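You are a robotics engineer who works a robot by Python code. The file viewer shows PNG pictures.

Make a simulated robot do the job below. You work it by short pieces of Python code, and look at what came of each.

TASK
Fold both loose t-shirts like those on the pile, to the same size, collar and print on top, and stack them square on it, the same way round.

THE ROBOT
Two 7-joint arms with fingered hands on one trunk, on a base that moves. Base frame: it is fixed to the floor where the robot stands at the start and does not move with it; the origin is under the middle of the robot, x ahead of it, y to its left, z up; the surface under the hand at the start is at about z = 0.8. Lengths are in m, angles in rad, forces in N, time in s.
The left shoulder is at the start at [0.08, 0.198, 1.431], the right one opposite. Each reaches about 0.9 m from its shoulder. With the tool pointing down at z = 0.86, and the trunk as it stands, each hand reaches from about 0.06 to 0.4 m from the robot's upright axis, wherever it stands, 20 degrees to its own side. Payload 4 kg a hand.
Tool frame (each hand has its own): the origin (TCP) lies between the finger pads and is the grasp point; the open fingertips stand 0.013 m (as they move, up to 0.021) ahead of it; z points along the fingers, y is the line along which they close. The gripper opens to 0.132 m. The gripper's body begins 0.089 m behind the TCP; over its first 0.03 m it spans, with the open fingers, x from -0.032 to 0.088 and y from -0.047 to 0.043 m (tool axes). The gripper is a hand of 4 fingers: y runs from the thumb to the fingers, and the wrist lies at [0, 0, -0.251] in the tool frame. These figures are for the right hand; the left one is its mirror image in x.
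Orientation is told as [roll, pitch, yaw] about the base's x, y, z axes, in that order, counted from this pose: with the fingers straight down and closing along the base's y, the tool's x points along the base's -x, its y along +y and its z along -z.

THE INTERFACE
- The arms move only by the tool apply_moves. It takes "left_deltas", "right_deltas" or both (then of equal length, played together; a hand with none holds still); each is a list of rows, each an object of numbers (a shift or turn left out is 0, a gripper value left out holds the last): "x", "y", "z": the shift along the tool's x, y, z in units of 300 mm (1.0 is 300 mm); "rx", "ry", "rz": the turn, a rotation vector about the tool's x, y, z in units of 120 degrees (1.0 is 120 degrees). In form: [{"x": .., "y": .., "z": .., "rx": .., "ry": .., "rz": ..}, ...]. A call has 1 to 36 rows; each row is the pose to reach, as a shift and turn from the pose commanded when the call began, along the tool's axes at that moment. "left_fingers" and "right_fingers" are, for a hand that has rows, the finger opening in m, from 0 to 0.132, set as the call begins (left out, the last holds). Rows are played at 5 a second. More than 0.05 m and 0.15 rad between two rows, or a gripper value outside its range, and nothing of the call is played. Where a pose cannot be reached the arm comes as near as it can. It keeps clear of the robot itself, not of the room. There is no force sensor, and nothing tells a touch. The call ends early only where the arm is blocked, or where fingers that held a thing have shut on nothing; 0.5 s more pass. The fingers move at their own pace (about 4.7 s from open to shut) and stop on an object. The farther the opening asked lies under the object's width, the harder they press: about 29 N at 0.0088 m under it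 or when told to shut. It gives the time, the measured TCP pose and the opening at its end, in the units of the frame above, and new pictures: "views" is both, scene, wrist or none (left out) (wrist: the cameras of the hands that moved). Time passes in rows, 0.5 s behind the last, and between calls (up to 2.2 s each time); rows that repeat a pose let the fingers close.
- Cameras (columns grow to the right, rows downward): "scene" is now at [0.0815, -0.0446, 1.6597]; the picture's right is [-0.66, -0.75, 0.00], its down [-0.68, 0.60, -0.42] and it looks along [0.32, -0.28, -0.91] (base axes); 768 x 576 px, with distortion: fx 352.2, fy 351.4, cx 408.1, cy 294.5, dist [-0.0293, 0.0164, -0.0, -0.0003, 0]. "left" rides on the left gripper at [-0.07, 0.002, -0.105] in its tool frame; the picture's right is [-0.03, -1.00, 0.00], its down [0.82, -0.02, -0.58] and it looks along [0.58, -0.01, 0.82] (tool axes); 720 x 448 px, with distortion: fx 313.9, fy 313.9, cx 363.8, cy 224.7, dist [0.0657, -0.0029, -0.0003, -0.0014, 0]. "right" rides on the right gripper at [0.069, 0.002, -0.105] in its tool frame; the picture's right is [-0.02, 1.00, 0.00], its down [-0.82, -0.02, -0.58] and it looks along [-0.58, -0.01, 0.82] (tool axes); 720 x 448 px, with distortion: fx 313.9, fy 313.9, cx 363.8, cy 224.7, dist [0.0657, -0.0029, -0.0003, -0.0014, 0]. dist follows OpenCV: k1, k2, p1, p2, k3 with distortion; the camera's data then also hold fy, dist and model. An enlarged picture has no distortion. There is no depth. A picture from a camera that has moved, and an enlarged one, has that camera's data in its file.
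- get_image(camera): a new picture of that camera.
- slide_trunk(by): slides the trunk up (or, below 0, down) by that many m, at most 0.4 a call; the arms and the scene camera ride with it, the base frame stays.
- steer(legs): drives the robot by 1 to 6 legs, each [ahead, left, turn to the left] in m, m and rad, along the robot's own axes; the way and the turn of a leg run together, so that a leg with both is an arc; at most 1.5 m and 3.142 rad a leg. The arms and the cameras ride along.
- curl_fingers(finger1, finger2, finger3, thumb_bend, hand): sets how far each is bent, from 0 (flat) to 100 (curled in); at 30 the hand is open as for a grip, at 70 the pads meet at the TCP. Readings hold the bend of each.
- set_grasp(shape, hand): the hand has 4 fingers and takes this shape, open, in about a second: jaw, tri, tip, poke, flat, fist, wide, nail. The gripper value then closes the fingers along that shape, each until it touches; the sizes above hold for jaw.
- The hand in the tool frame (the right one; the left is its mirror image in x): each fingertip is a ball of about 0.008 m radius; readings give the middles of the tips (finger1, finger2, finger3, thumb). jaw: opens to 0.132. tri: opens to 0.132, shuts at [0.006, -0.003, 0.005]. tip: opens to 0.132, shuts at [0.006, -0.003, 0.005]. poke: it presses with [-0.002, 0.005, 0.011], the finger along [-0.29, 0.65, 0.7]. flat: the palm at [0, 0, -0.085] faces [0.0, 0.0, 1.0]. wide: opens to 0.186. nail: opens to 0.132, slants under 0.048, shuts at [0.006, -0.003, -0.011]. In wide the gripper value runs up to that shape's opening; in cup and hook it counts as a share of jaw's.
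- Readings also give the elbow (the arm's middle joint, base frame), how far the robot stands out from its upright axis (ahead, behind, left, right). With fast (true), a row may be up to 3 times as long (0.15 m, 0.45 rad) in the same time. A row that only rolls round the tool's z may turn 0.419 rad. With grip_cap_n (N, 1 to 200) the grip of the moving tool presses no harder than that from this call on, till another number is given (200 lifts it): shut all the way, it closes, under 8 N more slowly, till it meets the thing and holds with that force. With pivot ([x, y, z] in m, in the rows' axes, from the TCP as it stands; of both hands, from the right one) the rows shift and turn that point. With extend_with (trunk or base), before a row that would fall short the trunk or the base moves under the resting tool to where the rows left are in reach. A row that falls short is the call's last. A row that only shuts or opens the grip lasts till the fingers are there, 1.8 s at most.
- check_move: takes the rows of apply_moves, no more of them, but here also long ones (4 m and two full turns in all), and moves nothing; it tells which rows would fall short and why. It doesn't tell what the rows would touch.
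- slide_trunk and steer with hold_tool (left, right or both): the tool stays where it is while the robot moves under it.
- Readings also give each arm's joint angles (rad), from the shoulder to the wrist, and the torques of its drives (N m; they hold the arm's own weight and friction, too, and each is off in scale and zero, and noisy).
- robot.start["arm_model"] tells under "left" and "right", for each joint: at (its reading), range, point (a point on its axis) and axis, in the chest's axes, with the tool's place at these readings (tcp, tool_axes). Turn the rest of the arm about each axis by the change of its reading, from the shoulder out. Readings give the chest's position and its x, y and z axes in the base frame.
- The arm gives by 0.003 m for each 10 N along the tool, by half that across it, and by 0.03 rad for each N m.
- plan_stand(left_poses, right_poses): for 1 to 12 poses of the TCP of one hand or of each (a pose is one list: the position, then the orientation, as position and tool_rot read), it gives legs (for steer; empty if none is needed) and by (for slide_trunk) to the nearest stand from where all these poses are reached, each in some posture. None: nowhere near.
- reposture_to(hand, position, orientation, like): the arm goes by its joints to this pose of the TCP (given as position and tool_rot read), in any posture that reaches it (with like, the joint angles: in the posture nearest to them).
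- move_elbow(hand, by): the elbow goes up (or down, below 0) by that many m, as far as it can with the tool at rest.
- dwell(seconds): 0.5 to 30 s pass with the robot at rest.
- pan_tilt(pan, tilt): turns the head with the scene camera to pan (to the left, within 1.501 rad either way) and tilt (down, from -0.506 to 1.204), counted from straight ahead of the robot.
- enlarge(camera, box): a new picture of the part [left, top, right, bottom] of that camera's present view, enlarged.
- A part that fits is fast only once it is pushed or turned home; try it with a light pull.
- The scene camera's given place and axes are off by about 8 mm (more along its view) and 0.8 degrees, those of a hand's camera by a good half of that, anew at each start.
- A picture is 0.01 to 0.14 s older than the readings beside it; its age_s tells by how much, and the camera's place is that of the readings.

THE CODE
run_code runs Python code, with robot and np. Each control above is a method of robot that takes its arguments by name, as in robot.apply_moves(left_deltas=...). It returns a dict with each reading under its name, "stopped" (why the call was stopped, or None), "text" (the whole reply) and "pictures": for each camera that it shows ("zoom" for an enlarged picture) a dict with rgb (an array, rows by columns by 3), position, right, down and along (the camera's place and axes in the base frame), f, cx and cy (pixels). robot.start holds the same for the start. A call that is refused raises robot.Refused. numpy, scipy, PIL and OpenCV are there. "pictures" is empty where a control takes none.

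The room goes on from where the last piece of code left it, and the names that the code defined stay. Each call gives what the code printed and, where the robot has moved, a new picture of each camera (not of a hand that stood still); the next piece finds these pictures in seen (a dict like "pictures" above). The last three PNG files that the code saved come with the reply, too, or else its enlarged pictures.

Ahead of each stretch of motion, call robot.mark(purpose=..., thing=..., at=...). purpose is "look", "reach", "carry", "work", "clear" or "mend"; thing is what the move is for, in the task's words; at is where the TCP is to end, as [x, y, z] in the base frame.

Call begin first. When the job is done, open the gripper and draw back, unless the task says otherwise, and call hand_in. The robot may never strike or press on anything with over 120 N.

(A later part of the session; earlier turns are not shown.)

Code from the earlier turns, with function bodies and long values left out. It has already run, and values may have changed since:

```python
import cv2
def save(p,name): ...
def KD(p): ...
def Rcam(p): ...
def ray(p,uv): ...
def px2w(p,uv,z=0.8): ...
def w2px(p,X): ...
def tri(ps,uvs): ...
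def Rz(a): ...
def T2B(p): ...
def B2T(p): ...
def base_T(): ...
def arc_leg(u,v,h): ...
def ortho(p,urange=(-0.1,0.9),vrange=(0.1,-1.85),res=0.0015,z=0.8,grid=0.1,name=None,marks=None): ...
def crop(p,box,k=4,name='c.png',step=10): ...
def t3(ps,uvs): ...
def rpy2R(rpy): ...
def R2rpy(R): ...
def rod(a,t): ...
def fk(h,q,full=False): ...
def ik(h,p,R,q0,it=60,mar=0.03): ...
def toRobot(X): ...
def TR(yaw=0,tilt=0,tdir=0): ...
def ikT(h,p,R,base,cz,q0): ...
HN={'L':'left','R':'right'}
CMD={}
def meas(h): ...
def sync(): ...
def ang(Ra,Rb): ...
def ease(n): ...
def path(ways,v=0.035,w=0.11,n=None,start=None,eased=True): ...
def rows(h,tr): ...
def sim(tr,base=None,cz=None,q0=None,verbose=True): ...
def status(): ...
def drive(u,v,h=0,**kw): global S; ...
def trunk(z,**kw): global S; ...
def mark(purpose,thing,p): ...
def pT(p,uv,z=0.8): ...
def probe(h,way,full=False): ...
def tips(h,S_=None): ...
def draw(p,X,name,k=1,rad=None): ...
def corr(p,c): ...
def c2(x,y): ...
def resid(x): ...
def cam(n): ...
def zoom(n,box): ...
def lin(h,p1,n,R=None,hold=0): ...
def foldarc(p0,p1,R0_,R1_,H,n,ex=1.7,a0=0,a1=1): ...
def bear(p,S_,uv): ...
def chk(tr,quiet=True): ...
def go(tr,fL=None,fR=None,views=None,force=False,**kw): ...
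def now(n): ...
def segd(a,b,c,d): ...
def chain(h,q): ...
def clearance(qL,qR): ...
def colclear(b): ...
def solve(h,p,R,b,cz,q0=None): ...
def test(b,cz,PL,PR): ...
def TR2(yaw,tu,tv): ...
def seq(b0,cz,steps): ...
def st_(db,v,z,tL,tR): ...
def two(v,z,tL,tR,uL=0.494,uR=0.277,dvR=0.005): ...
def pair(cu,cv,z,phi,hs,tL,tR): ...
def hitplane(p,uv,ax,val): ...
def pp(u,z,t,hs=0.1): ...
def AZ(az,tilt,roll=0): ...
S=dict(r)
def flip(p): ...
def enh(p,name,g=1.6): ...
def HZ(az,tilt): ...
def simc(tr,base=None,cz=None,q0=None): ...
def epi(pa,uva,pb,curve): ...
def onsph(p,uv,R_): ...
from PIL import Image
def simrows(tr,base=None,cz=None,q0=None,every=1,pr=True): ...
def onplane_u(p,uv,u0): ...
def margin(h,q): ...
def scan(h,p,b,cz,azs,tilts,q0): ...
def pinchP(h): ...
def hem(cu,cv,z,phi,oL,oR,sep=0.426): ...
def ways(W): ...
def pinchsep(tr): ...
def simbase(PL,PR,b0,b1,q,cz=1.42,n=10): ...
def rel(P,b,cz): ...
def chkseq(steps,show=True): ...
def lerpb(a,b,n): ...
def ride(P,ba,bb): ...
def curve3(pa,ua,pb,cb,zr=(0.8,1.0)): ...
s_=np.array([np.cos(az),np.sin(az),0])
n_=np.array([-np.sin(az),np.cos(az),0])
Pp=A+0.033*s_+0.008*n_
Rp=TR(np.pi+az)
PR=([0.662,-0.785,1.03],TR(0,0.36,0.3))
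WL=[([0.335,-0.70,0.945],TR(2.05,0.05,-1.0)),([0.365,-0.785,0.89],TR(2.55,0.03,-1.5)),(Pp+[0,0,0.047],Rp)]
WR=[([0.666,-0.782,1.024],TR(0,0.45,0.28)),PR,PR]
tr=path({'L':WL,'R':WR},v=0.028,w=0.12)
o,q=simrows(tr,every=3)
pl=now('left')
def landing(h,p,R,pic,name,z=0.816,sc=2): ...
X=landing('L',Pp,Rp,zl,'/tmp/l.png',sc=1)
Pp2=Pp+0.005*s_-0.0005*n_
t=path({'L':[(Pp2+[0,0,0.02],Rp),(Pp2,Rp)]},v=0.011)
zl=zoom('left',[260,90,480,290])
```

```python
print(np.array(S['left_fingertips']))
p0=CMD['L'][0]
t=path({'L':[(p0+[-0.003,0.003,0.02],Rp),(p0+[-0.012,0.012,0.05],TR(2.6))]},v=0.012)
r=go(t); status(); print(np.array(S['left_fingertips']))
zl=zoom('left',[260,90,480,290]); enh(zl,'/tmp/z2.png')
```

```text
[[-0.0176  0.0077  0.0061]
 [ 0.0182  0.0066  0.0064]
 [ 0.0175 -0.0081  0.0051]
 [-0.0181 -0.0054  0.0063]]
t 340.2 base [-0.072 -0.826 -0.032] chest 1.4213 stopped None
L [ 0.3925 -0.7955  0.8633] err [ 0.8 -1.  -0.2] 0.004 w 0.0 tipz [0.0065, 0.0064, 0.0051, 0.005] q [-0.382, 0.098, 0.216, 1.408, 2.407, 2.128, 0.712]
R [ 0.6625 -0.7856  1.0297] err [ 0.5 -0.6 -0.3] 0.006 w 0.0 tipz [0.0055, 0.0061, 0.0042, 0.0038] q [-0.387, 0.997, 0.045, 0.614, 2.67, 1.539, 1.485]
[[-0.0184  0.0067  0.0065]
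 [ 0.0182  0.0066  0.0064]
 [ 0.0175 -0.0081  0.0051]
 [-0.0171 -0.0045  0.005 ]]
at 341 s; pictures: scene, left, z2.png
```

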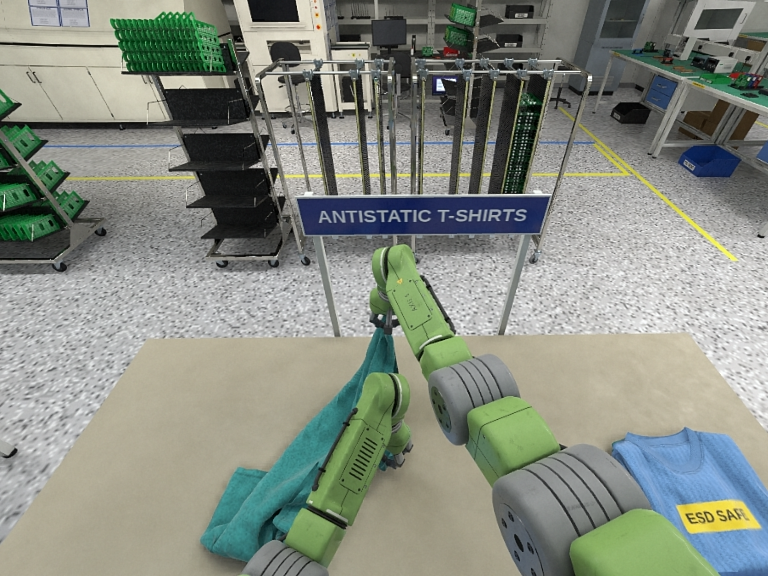

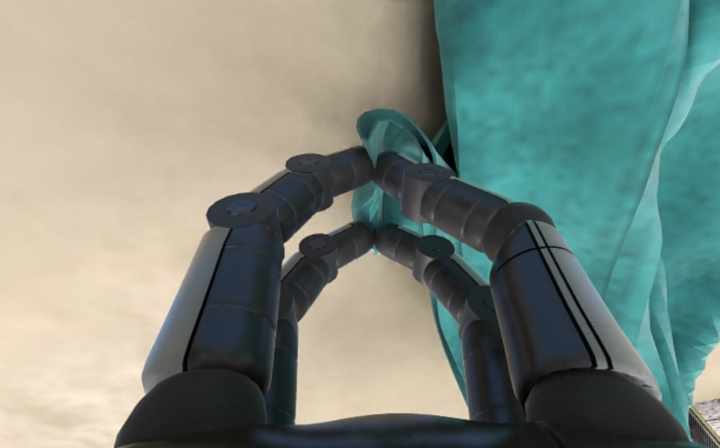

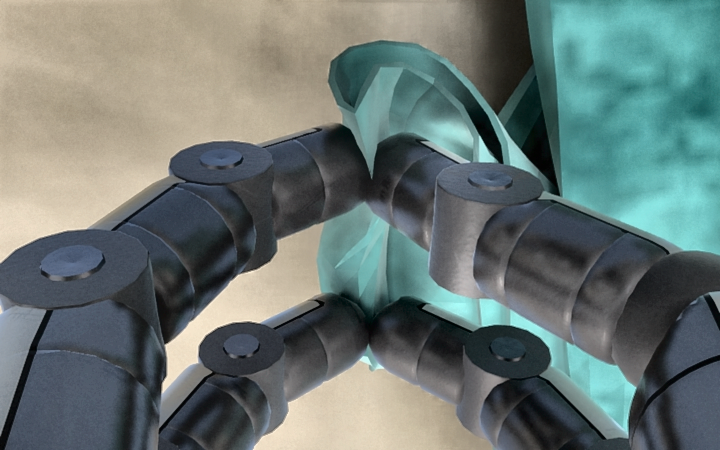

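```python
Rq=TR(2.9)
WL=[([0.37,-0.83,0.85],TR(2.75)),([0.352,-0.85,0.823],Rq)]
WR=[([0.65,-0.785,1.03],TR(0,0.3,0.3)),([0.635,-0.785,1.03],TR(0,0.24,0.3))]
tr=path({'L':WL,'R':WR},v=0.016,w=0.1); o,q=simrows(tr,every=3); print(o[:,0].min(),len(o))
qq,_=ikT('left',[0.352,-0.85,0.865],Rq,base_T(),1.421,q['L']); print(clearance(qq,q['R']))
if o[:,0].min()>0.035:
    r=go(tr)
    r=go({'L':lin('L',[0.352,-0.85,0.826],3)+[(np.array([0.352,-0.85,z]),Rq) for z in (0.835,0.848,0.86)]},fL=0.05); status()
    zl=zoom('left',[240,60,520,300]); enh(zl,'/tmp/z2.png')
```

```text
0 clr 0.071 sep 0.321 e 0.000 0.000 elL [ 0.1  -0.67  1.11] elR [ 0.29 -0.9   1.29] L [ 0.39 -0.8   0.86] R [ 0.66 -0.78  1.03] [-0.4  0.1  0.2  1.4  2.4  2.1  0.8] [-0.4  1.1  0.   0.6  2.7  1.5  1.5]
3 clr 0.089 sep 0.343 e 0.000 0.000 elL [ 0.09 -0.68  1.1 ] elR [ 0.3 -0.9  1.3] L [ 0.36 -0.84  0.84] R [ 0.65 -0.78  1.03] [-0.5  0.1  0.2  1.4  2.5  2.   1.1] [-0.4  1.1  0.   0.5  2.7  1.6  1.5]
0.07108158746515439 6
0.06740809972545939
t 347.3 base [-0.072 -0.826 -0.032] chest 1.4213 stopped None
L [ 0.3527 -0.8509  0.8588] err [ 0.7 -0.9 -1.2] 0.002 w 0.0508 tipz [0.0052, 0.005, 0.0053, 0.0046] q [-0.546, 0.084, 0.194, 1.442, 2.41, 2.124, 1.175]
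R [ 0.6354 -0.7856  1.03  ] err [ 0.4 -0.6  0. ] 0.003 w 0.0 tipz [0.0055, 0.0061, 0.0042, 0.0038] q [-0.4, 1.009, 0.073, 0.576, 2.611, 1.695, 1.426]
at 348 s; pictures: scene, right, left, z2.png
```

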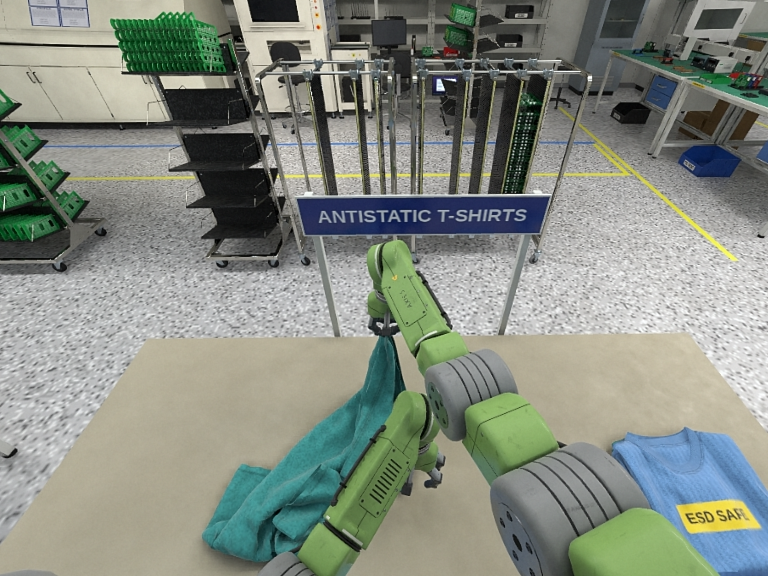

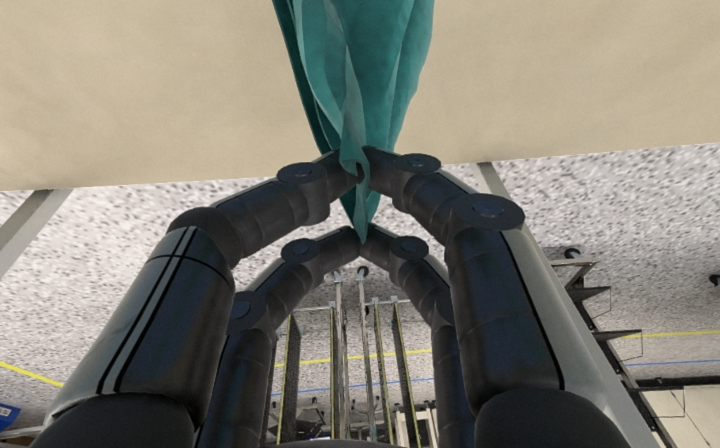

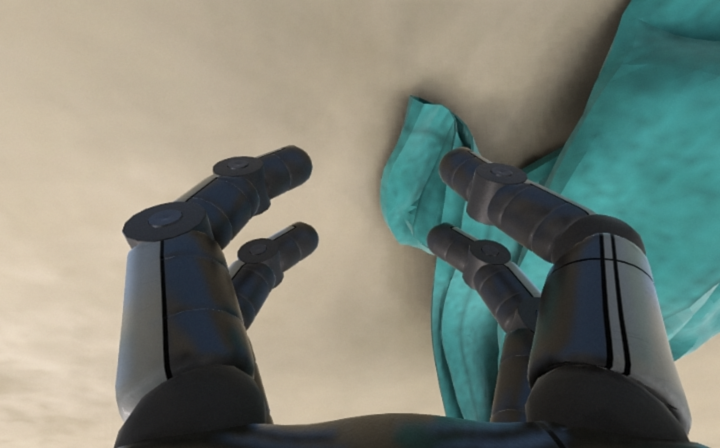

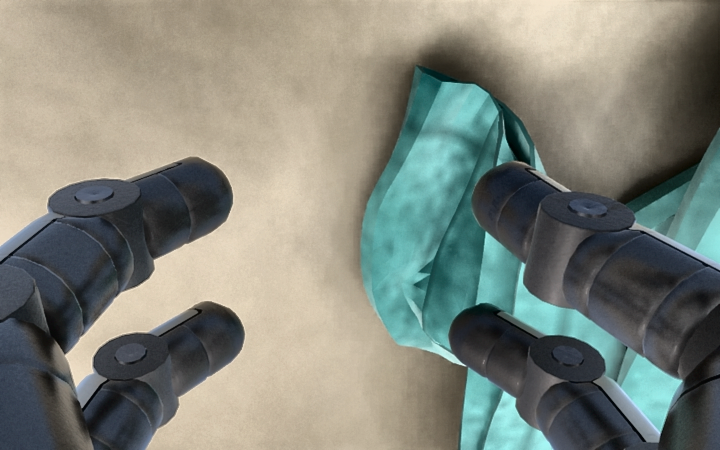

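```python
for uv in [(417,66),(385,170),(360,250),(395,345),(490,88),(520,120),(545,170),(620,200),(690,165),(720,130),(465,365)]: print(uv,[np.ravel(pT(zl,uv,z))[:2].round(3).tolist() for z in (0.803,0.812,0.825)])
Rq=TR(3.05); Pq=np.array([0.348,-0.8285,0.8135])
X=landing('L',Pq,Rq,zl,'/tmp/l.png',z=0.81,sc=1); print(X.round(3))
ortho(now('left'),(0.27,0.47),(-0.72,-0.92),0.0003,0.812,0.02,'/tmp/o2.png',marks=X);
```

```text
(417, 66) [[0.326, -0.826], [0.323, -0.827], [0.32, -0.827]]
(385, 170) [[0.352, -0.839], [0.348, -0.839], [0.343, -0.839]]
(360, 250) [[0.376, -0.851], [0.371, -0.851], [0.364, -0.85]]
(395, 345) [[0.417, -0.847], [0.41, -0.847], [0.399, -0.846]]
(490, 88) [[0.336, -0.808], [0.333, -0.809], [0.329, -0.812]]
(520, 120) [[0.346, -0.8], [0.343, -0.803], [0.338, -0.805]]
(545, 170) [[0.362, -0.794], [0.358, -0.797], [0.352, -0.8]]
(620, 200) [[0.377, -0.773], [0.372, -0.776], [0.364, -0.782]]
(690, 165) [[0.37, -0.754], [0.365, -0.758], [0.359, -0.765]]
(720, 130) [[0.361, -0.747], [0.357, -0.752], [0.351, -0.759]]
(465, 365) [[0.432, -0.824], [0.423, -0.825], [0.412, -0.826]]
[[ 0.327 -0.86   0.808]
 [ 0.363 -0.862  0.808]
 [ 0.369 -0.797  0.808]
 [ 0.333 -0.794  0.809]]
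at 350 s; pictures: l.png, o2.png
```

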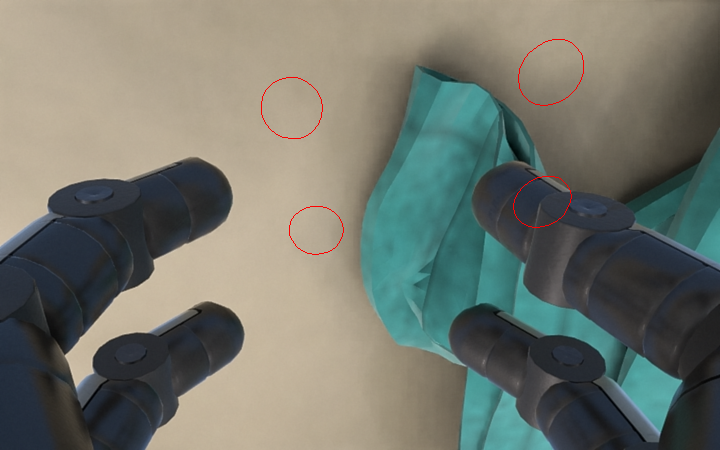

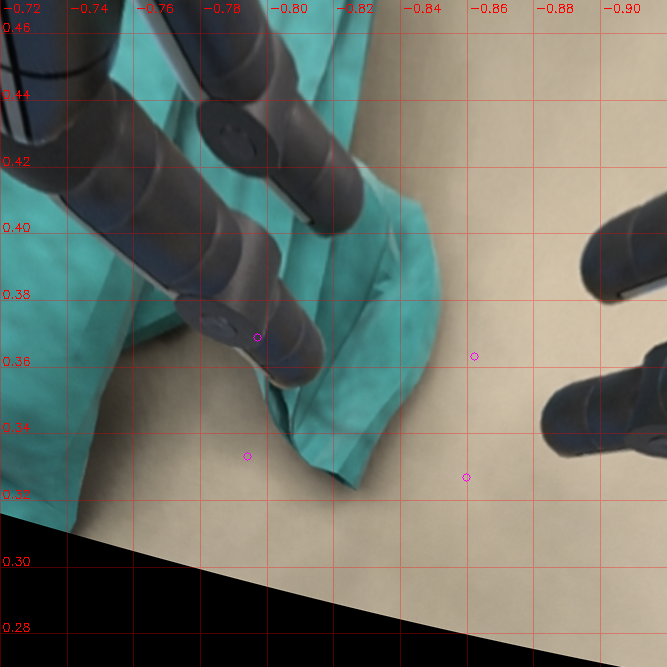

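```python
Rq=TR(3.1); Pq=np.array([0.3455,-0.8255,0.8135])
t=path({'L':[(Pq+[0,0,0.03],Rq),(Pq,Rq)]},v=0.013,w=0.08)
r=go(t,fL=0.054); status()
zl0=zoom('left',[240,60,520,300]); enh(zl0,'/tmp/z1.png')
r=go({'L':lin('L',Pq+[0,0.002,0.0005],6,hold=2)},fL=0.0); status(); print(np.array(S['left_fingertips']))
zl=zoom('left',[260,90,480,290]); enh(zl,'/tmp/z2.png')
```

```text
t 352.9 base [-0.072 -0.826 -0.032] chest 1.4215 stopped None
L [ 0.3463 -0.8266  0.8145] err [ 0.8 -1.1  1. ] 0.005 w 0.0544 tipz [0.0049, 0.005, 0.0045, 0.0045] q [-0.506, 0.068, 0.113, 1.414, 2.506, 1.937, 1.436]
R [ 0.6348 -0.7855  1.0304] err [-0.2 -0.5  0.4] 0.004 w 0.0 tipz [0.0055, 0.0061, 0.0042, 0.0041] q [-0.4, 1.009, 0.073, 0.576, 2.611, 1.695, 1.426]
t 356.7 base [-0.072 -0.826 -0.032] chest 1.4213 stopped None
L [ 0.3476 -0.8254  0.8154] err [ 2.1 -1.9  1.4] 0.003 w 0.0 tipz [0.006, 0.0064, 0.0056, 0.0059] q [-0.497, 0.072, 0.115, 1.412, 2.506, 1.946, 1.428]
R [ 0.6351 -0.7859  1.0303] err [ 0.1 -0.9  0.3] 0.004 w 0.0 tipz [0.0055, 0.0061, 0.0042, 0.0041] q [-0.4, 1.011, 0.072, 0.574, 2.611, 1.695, 1.426]
[[-0.0181  0.0071  0.006 ]
 [ 0.0177  0.0075  0.0064]
 [ 0.0182 -0.0077  0.0056]
 [-0.0183 -0.0021  0.0059]]
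at 357 s; pictures: scene, left, z1.png, z2.png
```

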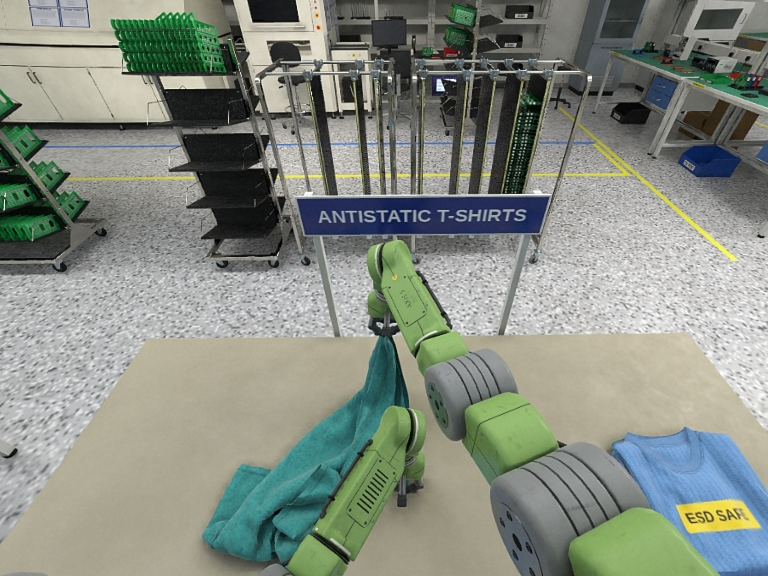

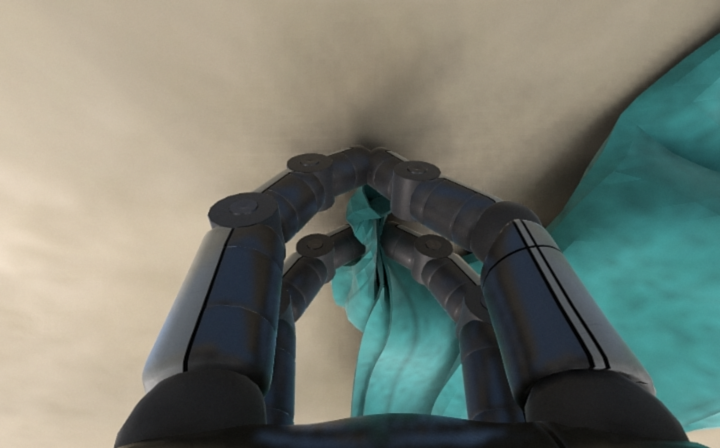

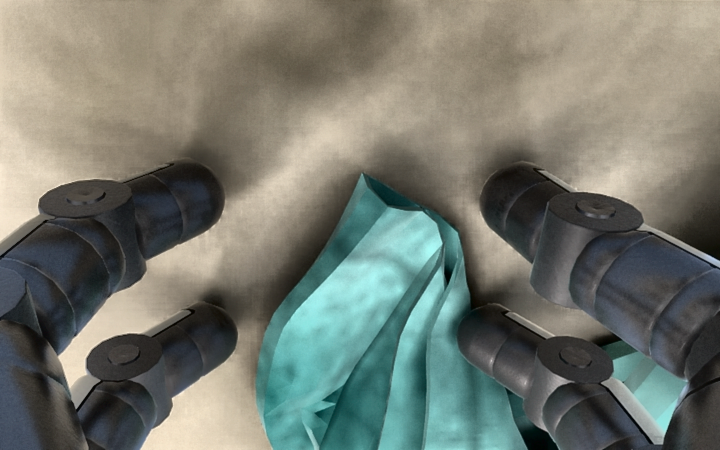

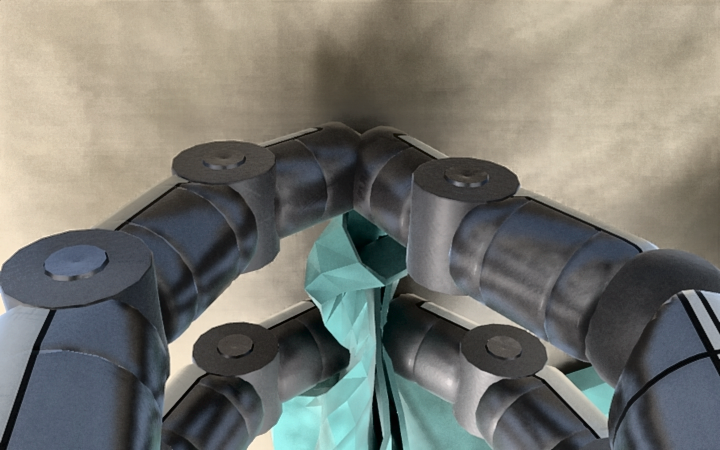

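```python
OFFS={'L':np.array([0.018,0,0.005]),'R':np.array([-0.018,0,0.005])}
def pinchP(h): p,R=CMD[h]; return p+R@OFFS[h]
def pinchsep(tr): return np.array([np.linalg.norm(a[0]+a[1]@OFFS['L']-b[0]-b[1]@OFFS['R']) for a,b in zip(tr['L'],tr['R'])])
def PP(h,p,*t): R=TR(*t); return (np.array(p,float)-R@OFFS[h],R)
def hemM(cu,cv,z,phi,oL,oR,sep=0.368):
    a=np.array([np.cos(phi),np.sin(phi),0]); c=np.array([cu,cv,z])
    return PP('L',c-sep/2*a,*oL),PP('R',c+sep/2*a,*oR)
print(pinchP('L'),pinchP('R'))
pi=np.pi; b0=tuple(base_T()); b1=(-0.25,-1.27,0.68)
W1=[(PP('L',[0.362,-0.835,0.87],2.95,0.05,-0.5),PP('R',[0.63,-0.92,1.05],-0.35,0.3,0.1)),
    (PP('L',[0.36,-0.87,1.03],2.65,0.3,-0.55),PP('R',[0.635,-1.08,1.12],-0.9,0.5,-0.2)),
    (PP('L',[0.36,-0.93,1.27],2.45,0.75,-0.6),PP('R',[0.63,-1.175,1.29],-1.25,0.7,-0.35)),
    hemM(0.495,-1.115,1.57,-0.71,(2.4,1.22,-0.62),(-1.35,0.9,-0.38))]
st=[(b0,1.421,w) for w in W1]
w=W1[-1]; wb=(ride(w[0],b0,b1),ride(w[1],b0,b1)); print([ (x[0]+x[1]@OFFS[h]).round(3) for x,h in zip(wb,'LR')])
W2=[hemM(0.387,-1.085,1.49,0,(pi,1.15,0.12),(-0.65,0.88,0.4)),hemM(0.387,-0.93,1.295,0,(pi,0.75,0.25),(-0.7,0.95,0.5))]
st+=[(b1,1.421,w) for w in W2]
W3=hemM(0.387,-0.65,1.165,0,(pi,0.75,0.25),(-0.7,0.95,0.5)); b2=(-0.25,-0.99,0.68); b3=(-0.15,-0.80,0.85)
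st+=[(b,1.29,W3) for b in lerpb(b2,b3,3)]
W4=[hemM(0.387,-0.55,1.06,0,(pi,0.55,0.1),(-0.7,0.8,0.5)),hemM(0.387,-0.44,0.93,0,(pi,0.3,-0.2),(-0.8,0.7,0.55)),hemM(0.387,-0.35,0.835,0,(pi,0.2,-1.2),(-0.9,0.7,0.6))]
st+=[(b3,1.29,w) for w in W4]
chkseq(st)
tr1=path(ways(W1),v=0.03,w=0.1); o,q=simrows(tr1,every=3); print(o[:,0].min(),pinchsep(tr1).round(3))
```

```text
[ 0.3635 -0.8242  0.809 ] [ 0.6537 -0.7848  1.0292]
[array([ 0.184, -1.119,  1.57 ]), array([ 0.552, -1.118,  1.57 ])]
right hand would fall short: row 12 (row 12: joint 7 at its end (1 is at the shoulder); short by 0.037 m and 0.035 rad; another posture of the arm reaches the last pose; with extend_with the robot looks for a place from which the rows are in reach)
1 [-0.07 -0.83 -0.03] v -0.83 z 0.87 e 0.000 0.000 clr 0.066 mar 0.47 0.41 Rwrist [ 0.61 -0.08 -0.13] [-0.5 -0.   0.2  1.6  2.4  2.1  1.2] [-0.2  0.6  0.4  1.   2.5  2.   1.4]
2 [-0.07 -0.83 -0.03] v -0.86 z 1.03 e 0.000 0.000 clr 0.094 mar 0.36 0.48 Rwrist [ 0.58 -0.2  -0.08] [-0.6 -0.2  0.5  1.9  2.1  2.5  0.7] [0.  0.5 0.5 1.2 2.4 2.  1.7]
3 [-0.07 -0.83 -0.03] v -0.92 z 1.26 e 0.000 0.000 clr 0.072 mar 0.13 0.62 Rwrist [ 0.55 -0.26  0.06] [-0.8 -0.1  1.   1.9  1.8  2.7  0.4] [0.1 0.6 0.6 1.3 2.2 2.2 1.8]
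4 [-0.07 -0.83 -0.03] v -0.99 z 1.55 e 0.000 0.000 clr 0.047 mar 0.27 0.53 Rwrist [ 0.53 -0.3   0.3 ] [-1.   0.5  1.2  1.5  1.7  2.6  0.4] [0.2 1.3 0.6 0.9 2.2 2.3 1.7]
5 [-0.25 -1.27  0.68] v -1.08 z 1.48 e 0.000 0.000 clr 0.058 mar 0.32 0.54 Rwrist [ 0.56 -0.3   0.23] [-0.8  0.4  1.1  1.7  1.8  2.5  0.4] [0.2 1.1 0.5 1.  2.3 2.2 1.9]
6 [-0.25 -1.27  0.68] v -0.93 z 1.29 e 0.000 0.000 clr 0.099 mar 0.25 0.31 Rwrist [ 0.65 -0.2   0.02] [-0.4  0.2  0.9  1.7  2.1  2.6  0.2] [0.  0.9 0.2 1.1 2.5 1.5 2.5]
7 [-0.22 -0.93  0.74] v -0.65 z 1.16 e 0.000 0.000 clr 0.090 mar 0.16 0.37 Rwrist [ 0.57 -0.26  0.02] [-0.6  0.   1.   1.7  1.9  2.7  0.2] [0.1 0.7 0.4 1.4 2.5 1.8 2.3]
8 [-0.18 -0.86  0.79] v -0.65 z 1.16 e 0.000 0.000 clr 0.085 mar 0.10 0.40 Rwrist [ 0.48 -0.31  0.02] [-0.9 -0.1  1.1  1.7  1.7  2.8  0.3] [0.3 0.4 0.5 1.7 2.5 2.  2.1]
9 [-0.15 -0.8   0.85] v -0.65 z 1.16 e 0.000 0.000 clr 0.071 mar 0.07 0.41 Rwrist [ 0.39 -0.35  0.02] [-1.1 -0.2  1.2  1.7  1.5  2.8  0.3] [0.5 0.3 0.6 1.9 2.5 2.2 1.9]
10 [-0.15 -0.8   0.85] v -0.55 z 1.05 e 0.000 0.000 clr 0.093 mar 0.07 0.45 Rwrist [ 0.49 -0.3  -0.06] [-0.7 -0.2  0.9  1.8  1.9  2.8  0.2] [0.2 0.3 0.4 1.7 2.4 2.  2.2]
11 [-0.15 -0.8   0.85] v -0.44 z 0.93 e 0.000 0.000 clr 0.136 mar 0.22 0.31 Rwrist [ 0.59 -0.24 -0.17] [-0.4  0.1  0.6  1.6  2.2  2.6  0.1] [0.1 0.6 0.1 1.3 2.5 1.5 2.7]
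12 [-0.15 -0.8   0.85] v -0.35 z 0.84 e 0.000 0.032 clr 0.177 mar 0.44 0.03 Rwrist [ 0.64 -0.21 -0.24] [-0.2  0.5  0.3  1.1  2.4  2.4  0.1] [ 0.   0.8 -0.1  0.9  2.7  1.1  3. ]
0 clr 0.107 sep 0.356 e 0.000 0.000 elL [ 0.07 -0.66  1.1 ] elR [ 0.29 -0.91  1.27] L [ 0.35 -0.82  0.82] R [ 0.63 -0.8   1.03] [-0.5  0.1  0.1  1.4  2.5  2.   1.4] [-0.4  0.9  0.1  0.6  2.6  1.7  1.4]
3 clr 0.074 sep 0.336 e 0.000 0.000 elL [ 0.07 -0.66  1.1 ] elR [ 0.26 -0.94  1.23] L [ 0.34 -0.83  0.85] R [ 0.62 -0.86  1.04] [-0.5  0.   0.2  1.5  2.5  2.   1.3] [-0.3  0.7  0.3  0.9  2.5  1.9  1.4]
6 clr 0.066 sep 0.333 e 0.000 0.000 elL [ 0.06 -0.66  1.1 ] elR [ 0.24 -0.98  1.21] L [ 0.34 -0.83  0.9 ] R [ 0.61 -0.94  1.06] [-0.5 -0.1  0.3  1.6  2.4  2.2  1.1] [-0.2  0.5  0.4  1.1  2.4  2.   1.5]
9 clr 0.089 sep 0.351 e 0.000 0.000 elL [ 0.06 -0.66  1.11] elR [ 0.24 -1.01  1.2 ] L [ 0.34 -0.85  0.99] R [ 0.62 -1.04  1.1 ] [-0.6 -0.2  0.5  1.8  2.2  2.4  0.8] [-0.   0.5  0.5  1.2  2.4  2.   1.6]
12 clr 0.092 sep 0.362 e 0.000 0.000 elL [ 0.07 -0.67  1.12] elR [ 0.24 -1.03  1.21] L [ 0.34 -0.88  1.09] R [ 0.62 -1.1   1.15] [-0.6 -0.2  0.7  1.9  2.1  2.6  0.6] [0.1 0.5 0.5 1.3 2.4 2.1 1.7]
15 clr 0.077 sep 0.366 e 0.000 0.000 elL [ 0.08 -0.69  1.15] elR [ 0.25 -1.05  1.24] L [ 0.35 -0.9   1.2 ] R [ 0.62 -1.14  1.23] [-0.7 -0.2  0.9  1.9  1.9  2.7  0.5] [0.1 0.5 0.6 1.3 2.3 2.2 1.8]
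18 clr 0.074 sep 0.366 e 0.000 0.000 elL [ 0.1  -0.72  1.19] elR [ 0.27 -1.06  1.28] L [ 0.35 -0.93  1.3 ] R [ 0.62 -1.17  1.32] [-0.8 -0.1  1.1  1.8  1.8  2.7  0.4] [0.1 0.6 0.7 1.2 2.2 2.3 1.8]
21 clr 0.064 sep 0.368 e 0.000 0.000 elL [ 0.12 -0.76  1.24] elR [ 0.29 -1.08  1.33] L [ 0.35 -0.95  1.39] R [ 0.63 -1.19  1.4 ] [-0.9  0.   1.3  1.7  1.7  2.7  0.4] [0.2 0.8 0.7 1.1 2.2 2.3 1.7]
24 clr 0.057 sep 0.367 e 0.000 0.000 elL [ 0.13 -0.79  1.29] elR [ 0.3  -1.09  1.39] L [ 0.35 -0.97  1.48] R [ 0.63 -1.21  1.48] [-0.9  0.2  1.3  1.5  1.7  2.7  0.4] [0.2 1.  0.7 1.  2.2 2.4 1.7]
27 clr 0.049 sep 0.365 e 0.000 0.000 elL [ 0.14 -0.82  1.33] elR [ 0.31 -1.09  1.44] L [ 0.35 -0.98  1.54] R [ 0.63 -1.22  1.55] [-1.   0.4  1.3  1.5  1.7  2.6  0.4] [0.2 1.2 0.6 0.9 2.2 2.3 1.7]
0.047015564444008305 [0.36  0.352 0.345 0.339 0.335 0.334 0.335 0.339 0.345 0.351 0.357 0.36  0.362 0.363 0.364 0.365 0.365 0.365 0.366 0.367 0.368 0.369 0.369 0.369
 0.369 0.369 0.369 0.369 0.368]
at 357 s; pictures: scene
```

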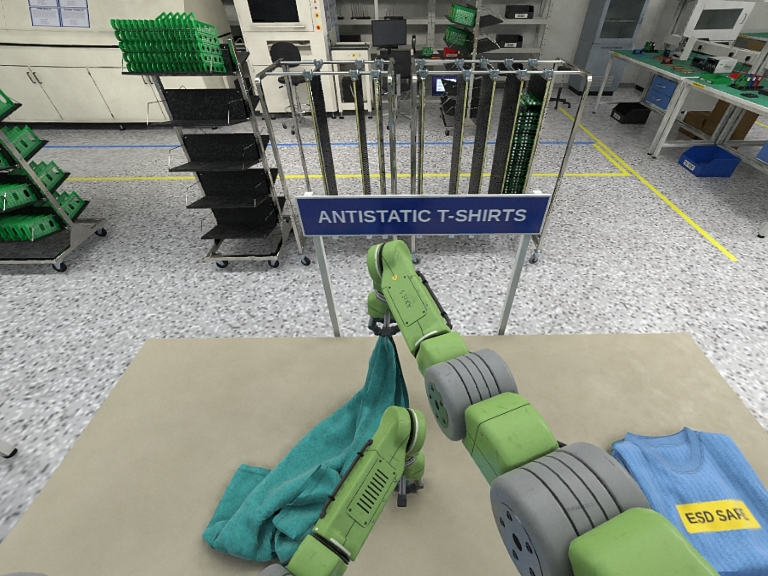

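```python
W1=[(PP('L',[0.362,-0.83,0.87],2.95,0.05,-0.5),PP('R',[0.63,-0.94,1.05],-0.35,0.3,0.1)),
    (PP('L',[0.36,-0.86,1.03],2.65,0.3,-0.55),PP('R',[0.63,-1.08,1.12],-0.85,0.5,-0.2)),
    (PP('L',[0.365,-0.905,1.27],2.45,0.75,-0.6),PP('R',[0.63,-1.15,1.29],-1.2,0.7,-0.3)),
    hemM(0.505,-1.08,1.57,-0.74,(2.4,1.22,-0.6),(-1.3,0.9,-0.33),0.362)]
tr1=path(ways(W1),v=0.028,w=0.1); o,q=simrows(tr1,pr=False); print(o[:,0].min(),len(o),pinchsep(tr1).max())
mark('work','teal t-shirt: lift and spread it by its hem corners',W1[-1][1][0])
r=go(tr1); status()
```

```text
0.06657719924080674 31 0.36359177239477697
t 364.5 base [-0.072 -0.826 -0.032] chest 1.424 stopped None
L [ 0.364  -0.9507  1.554 ] err [ 0.2 -0.9 -1. ] 0.005 w 0.0 tipz [0.006, 0.0064, 0.0056, 0.0059] q [-0.857, 0.328, 1.447, 1.393, 1.836, 2.529, 0.408]
R [ 0.6333 -1.1861  1.5654] err [-0.5 -1.4  0.3] 0.007 w 0.0 tipz [0.0055, 0.0061, 0.0028, 0.0047] q [0.182, 1.211, 0.691, 0.857, 2.162, 2.365, 1.707]
at 365 s; pictures: scene, right, left
```

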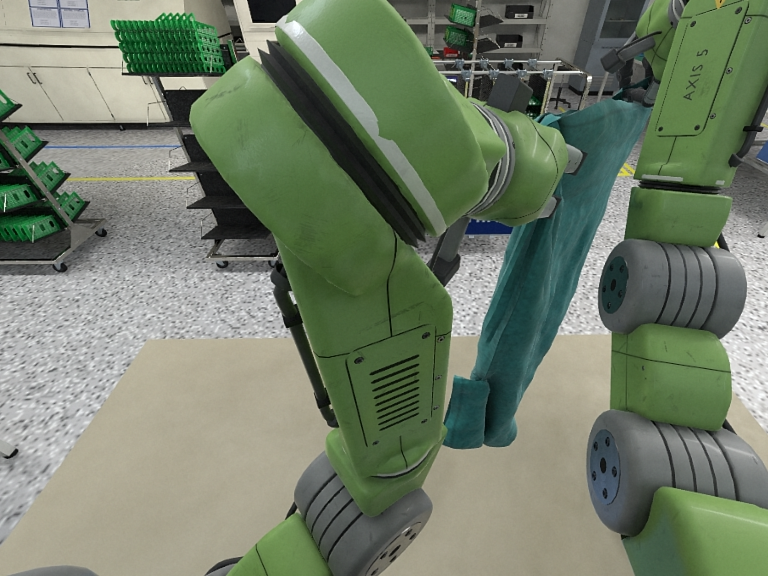

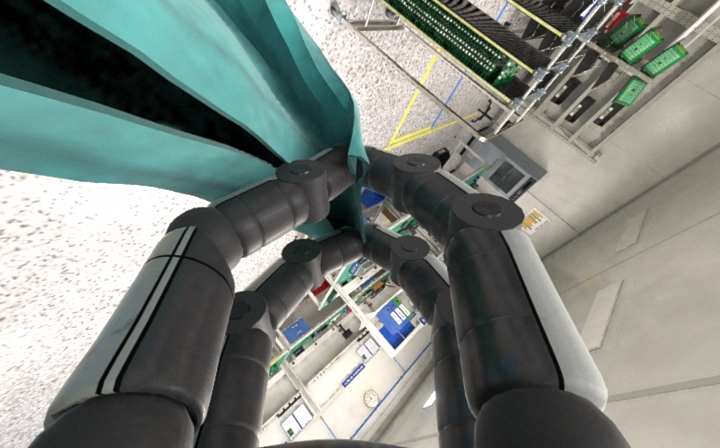

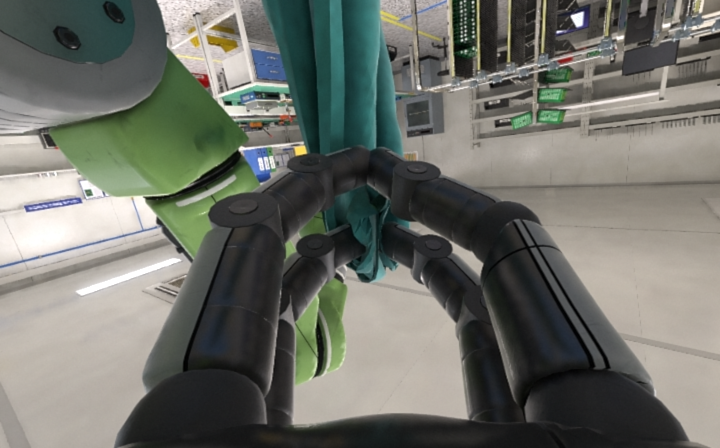

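```python
z1=zoom('scene',[400,250,620,470]); enh(z1,'/tmp/z1.png')
z2=zoom('scene',[480,60,700,260]); enh(z2,'/tmp/z2.png')
z3=zoom('left',[240,0,480,300]); enh(z3,'/tmp/z3.png')
```

```text
at 368 s; pictures: z1.png, z2.png, z3.png
```

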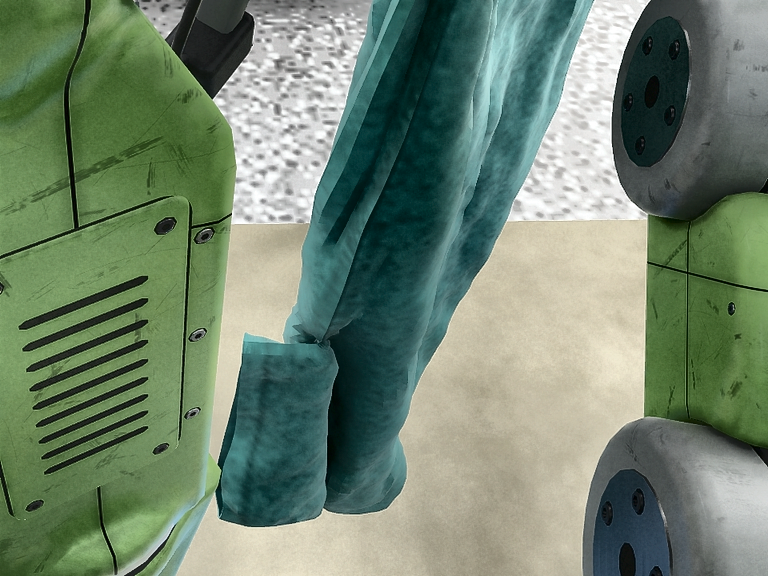

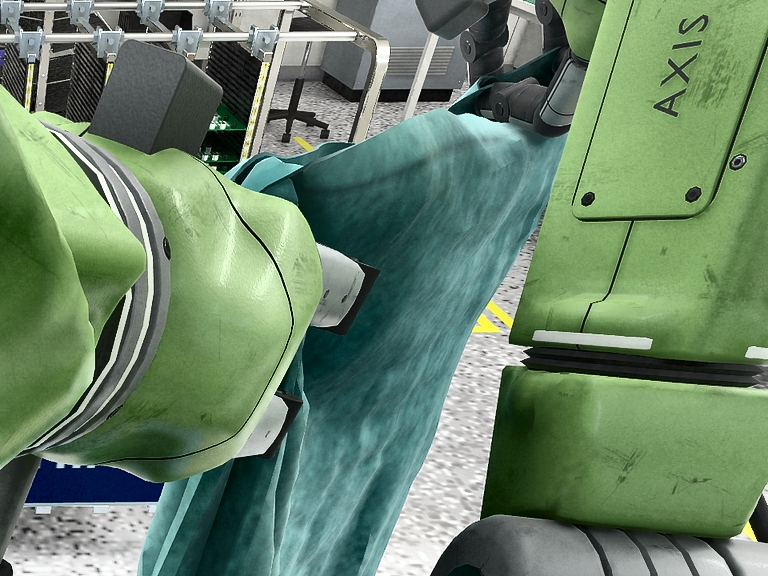

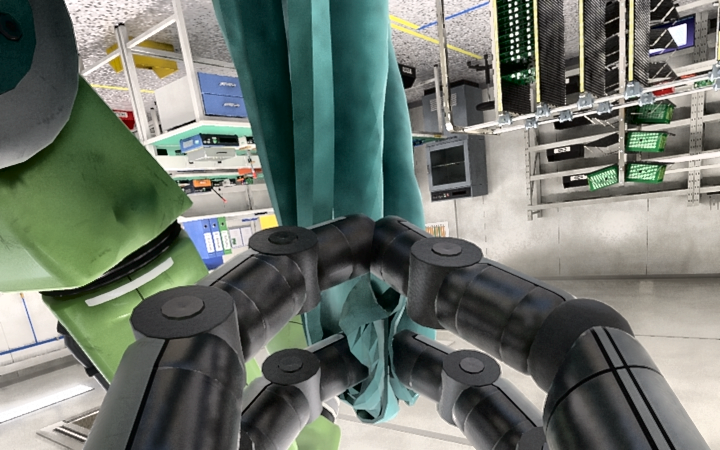

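```python
ps=now('scene'); a=pinchP('R')-pinchP('L'); a/=np.linalg.norm(a); c=(pinchP('R')+pinchP('L'))/2
def hangpt(x,d): return c+a*x+[0,0,0.03-d]
out=[(-0.2,0.03),(-0.248,0.45),(-0.225,0.66),(-0.09,0.70),(0.09,0.70),(0.225,0.66),(0.248,0.45),(0.2,0.03)]
im=cv2.resize(ps['rgb'],None,fx=2,fy=2,interpolation=cv2.INTER_CUBIC)
q=w2px(ps,T2B(np.array([hangpt(*o) for o in out])))*2
cv2.polylines(im,[q.round().astype(np.int32)],True,(255,0,0),1); Image.fromarray(im[100:1000,700:1450]).save('/tmp/ov.png'); print(q/2)
for uv in [(493,377),(470,376),(463,447),(492,447),(510,445),(516,430),(487,380)]:
    print(uv,[np.ravel(pT(ps,uv,z))[:2].round(3).tolist() for z in (0.9,0.95,1.0,1.1,1.15)])
```

```text
[[530.0634 152.0432]
 [454.5002 422.7594]
 [452.0127 463.2427]
 [485.1144 425.8155]
 [522.7468 376.9194]
 [549.9    337.3989]
 [578.2267 275.0231]
 [656.7159  75.8156]]
(493, 377) [[0.572, -1.062], [0.539, -1.048], [0.506, -1.034], [0.44, -1.005], [0.407, -0.991]]
(470, 376) [[0.576, -1.003], [0.543, -0.992], [0.51, -0.981], [0.443, -0.96], [0.41, -0.95]]
(463, 447) [[0.389, -0.961], [0.368, -0.953], [0.347, -0.945], [0.304, -0.93], [0.282, -0.922]]
(492, 447) [[0.388, -1.026], [0.367, -1.014], [0.346, -1.002], [0.303, -0.978], [0.282, -0.966]]
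(510, 445) [[0.392, -1.068], [0.371, -1.053], [0.349, -1.038], [0.306, -1.009], [0.284, -0.994]]
(516, 430) [[0.427, -1.09], [0.403, -1.073], [0.38, -1.057], [0.332, -1.025], [0.308, -1.009]]
(487, 380) [[0.564, -1.045], [0.531, -1.032], [0.499, -1.019], [0.434, -0.992], [0.401, -0.979]]
at 371 s; pictures: ov.png
```

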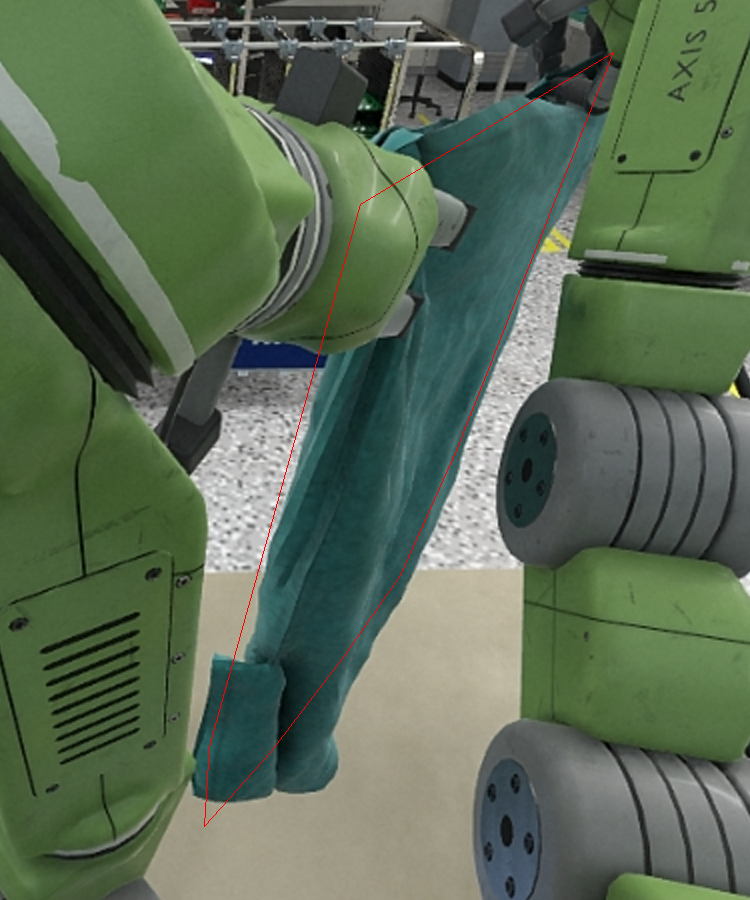

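```python
b0=tuple(base_T()); b1=(-0.214,-1.31,0.69)
leg=arc_leg(*b1); print(leg)
b=np.array(b0,float)
for i in range(20):
    h=b[2]+leg[2]/40; b[:2]+=(Rz(h)@[leg[0]/20,leg[1]/20,0])[:2]; b[2]+=leg[2]/20
    if i%4==3: print(b.round(3),ride(CMD['L'],b0,b)[0].round(2),ride(CMD['R'],b0,b)[0].round(2))
mark('carry','teal t-shirt: lay it flat on the table, face down',[0.56,-1.12,1.565])
r=drive(*b1); status(); print(pinchP('L'),pinchP('R'))
```

```text
[-0.2974606249023128, -0.4211974428956865, 0.7224348163221708]
[-0.128 -0.912  0.112] [ 0.32 -0.97  1.55] [ 0.62 -1.17  1.57]
[-0.171 -1.006  0.257] [ 0.28 -1.    1.55] [ 0.61 -1.15  1.57]
[-0.2   -1.105  0.401] [ 0.25 -1.03  1.55] [ 0.59 -1.13  1.57]
[-0.214 -1.207  0.546] [ 0.22 -1.07  1.55] [ 0.57 -1.12  1.57]
[-0.214 -1.31   0.69 ] [ 0.19 -1.11  1.55] [ 0.55 -1.11  1.57]
t 374.3 base [-0.214 -1.309  0.694] chest 1.424 stopped None
L [ 0.1974 -1.1066  1.5537] err [0. 0. 0.] 0.000 w 0.0 tipz [0.006, 0.0048, 0.0056, 0.0059] q [-0.855, 0.328, 1.449, 1.393, 1.836, 2.532, 0.405]
R [ 0.5557 -1.1042  1.5644] err [0. 0. 0.] 0.000 w 0.0 tipz [0.0055, 0.0061, 0.0039, 0.0035] q [0.182, 1.211, 0.689, 0.859, 2.162, 2.365, 1.709]
[ 0.2084 -1.1078  1.5687] [ 0.5709 -1.114   1.5692]
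at 375 s; pictures: scene, right, left
```

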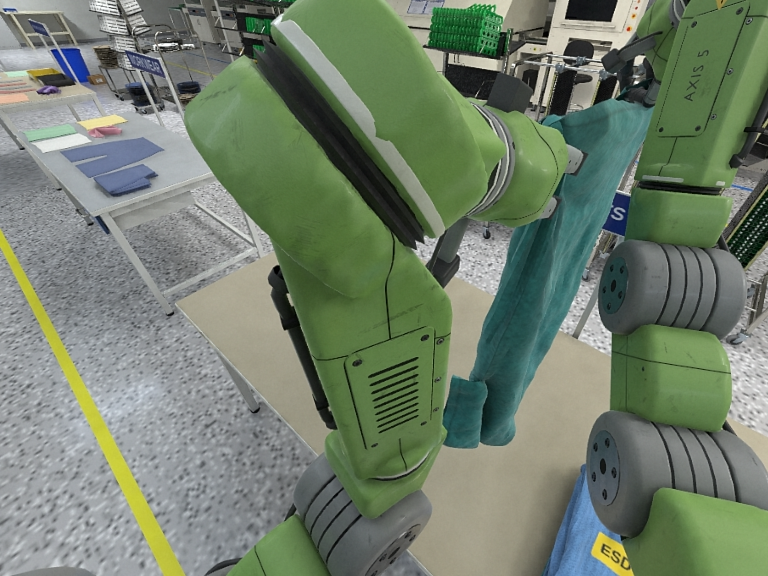

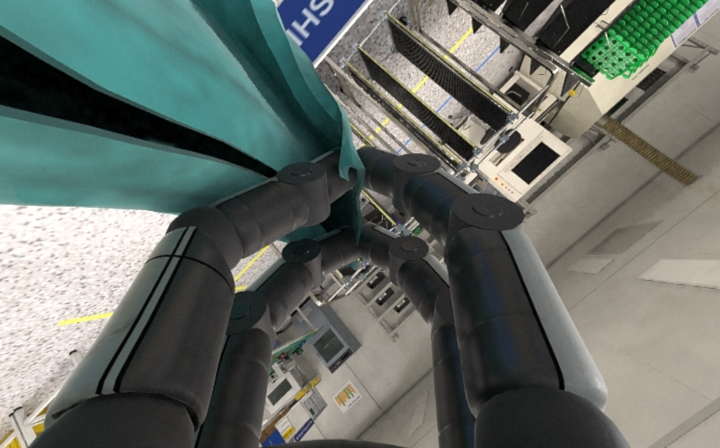

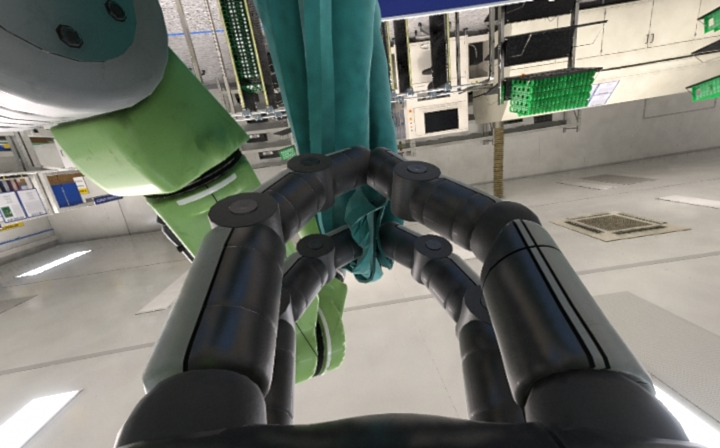

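```python
W=[hemM(0.39,-1.09,1.55,0,(pi,1.2,0.13),(-0.6,0.9,0.4),0.392)]
tr=path(ways(W),v=0.008,w=0.05); simc(tr); print(pinchsep(tr).round(3))
r=go(tr); status()
z1=zoom('scene',[400,60,700,470]); enh(z1,'/tmp/z1.png')
```

```text
n 5 err L 0.000 R 0.000 dq 0.05 0.07 clear 0.070 maxsep 0.389 [-0.75  0.25  1.46  1.46  1.9   2.58  0.39] [0.15 1.27 0.54 0.85 2.25 2.2  1.86]
[0.367 0.374 0.381 0.388 0.392]
t 378.3 base [-0.214 -1.309  0.694] chest 1.424 stopped None
L [ 0.1836 -1.093   1.5358] err [ 0.9 -3.9  0.6] 0.006 w 0.0 tipz [0.006, 0.0048, 0.0056, 0.0059] q [-0.792, 0.227, 1.496, 1.45, 1.848, 2.592, 0.368]
R [ 0.5703 -1.0833  1.5459] err [-0.6 -3.4  0.4] 0.006 w 0.0 tipz [0.0055, 0.0061, 0.0039, 0.0043] q [0.152, 1.229, 0.593, 0.874, 2.217, 2.251, 1.82]
at 379 s; pictures: scene, right, left, z1.png
```

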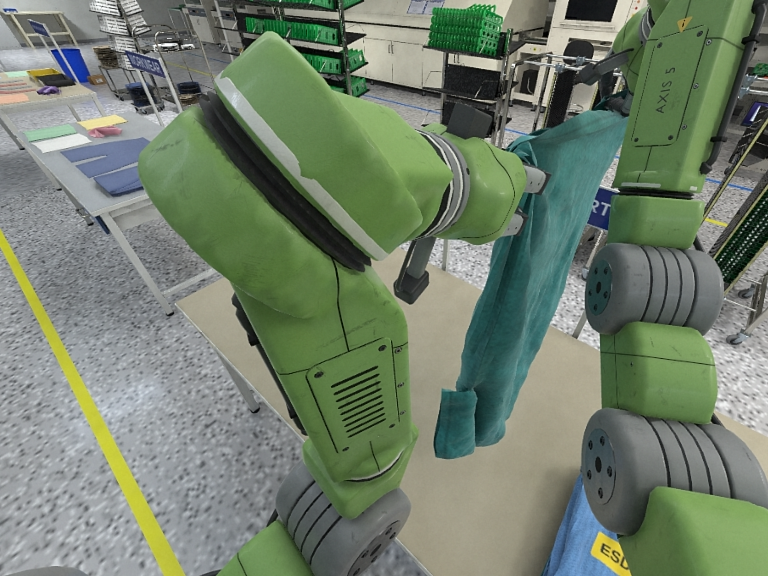

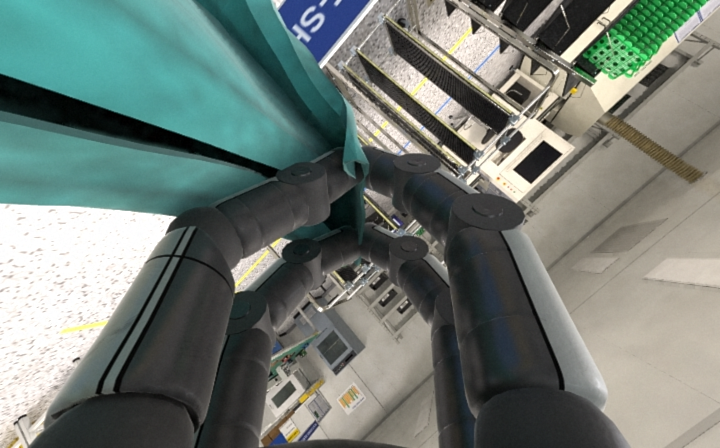

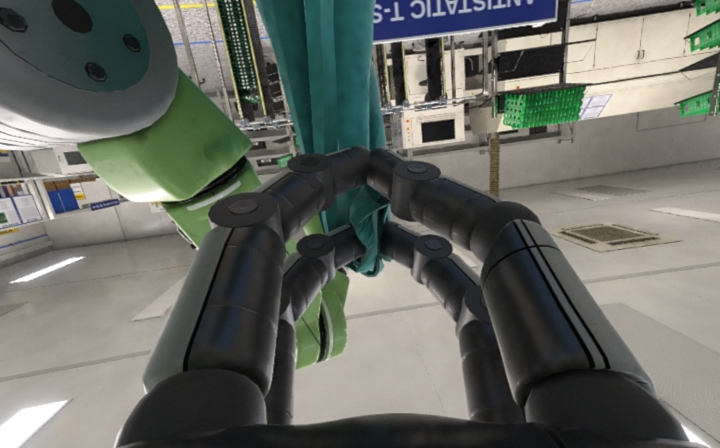

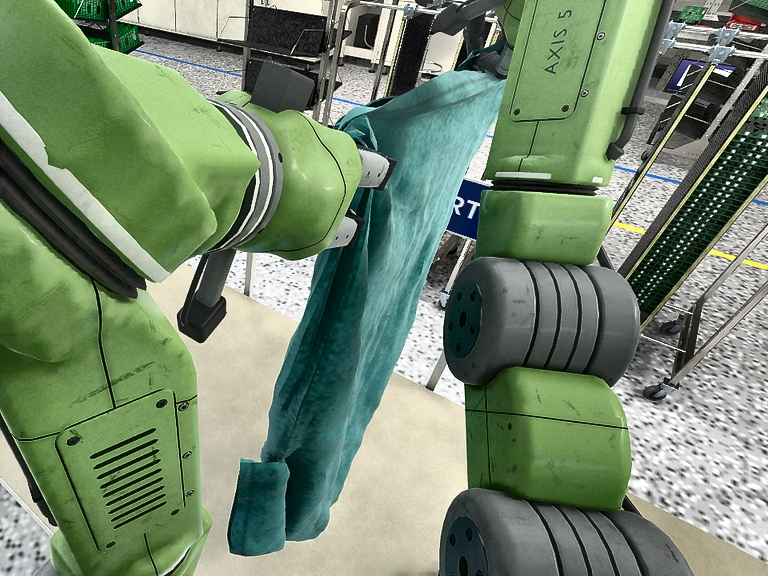

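```python
W=[hemM(0.39,-1.03,1.46,0,(pi,1.1,0.17),(-0.6,0.88,0.42),0.394),hemM(0.39,-0.895,1.295,0,(pi,0.78,0.28),(-0.6,0.92,0.5),0.394)]
tr=path(ways(W),v=0.024,w=0.08); simc(tr); print(pinchsep(tr).max())
r=go(tr); status()
```

```text
n 14 err L 0.000 R 0.000 dq 0.07 0.08 clear 0.084 maxsep 0.395 [-0.18  0.    1.06  1.63  2.35  2.48  0.21] [-0.1   1.1   0.13  0.86  2.49  1.41  2.54]
0.3940742190006604
t 384.3 base [-0.214 -1.309  0.694] chest 1.424 stopped None
L [ 0.1771 -0.8967  1.287 ] err [ 0.7 -2.1  0.6] 0.004 w 0.0 tipz [0.006, 0.0048, 0.0056, 0.0059] q [-0.185, -0.014, 1.07, 1.66, 2.313, 2.524, 0.183]
R [ 0.5708 -0.8872  1.2928] err [-0.7 -2.   1.3] 0.004 w 0.0 tipz [0.0055, 0.0061, 0.0039, 0.005] q [-0.099, 1.038, 0.175, 0.923, 2.468, 1.473, 2.506]
at 384 s; pictures: scene, right, left
```

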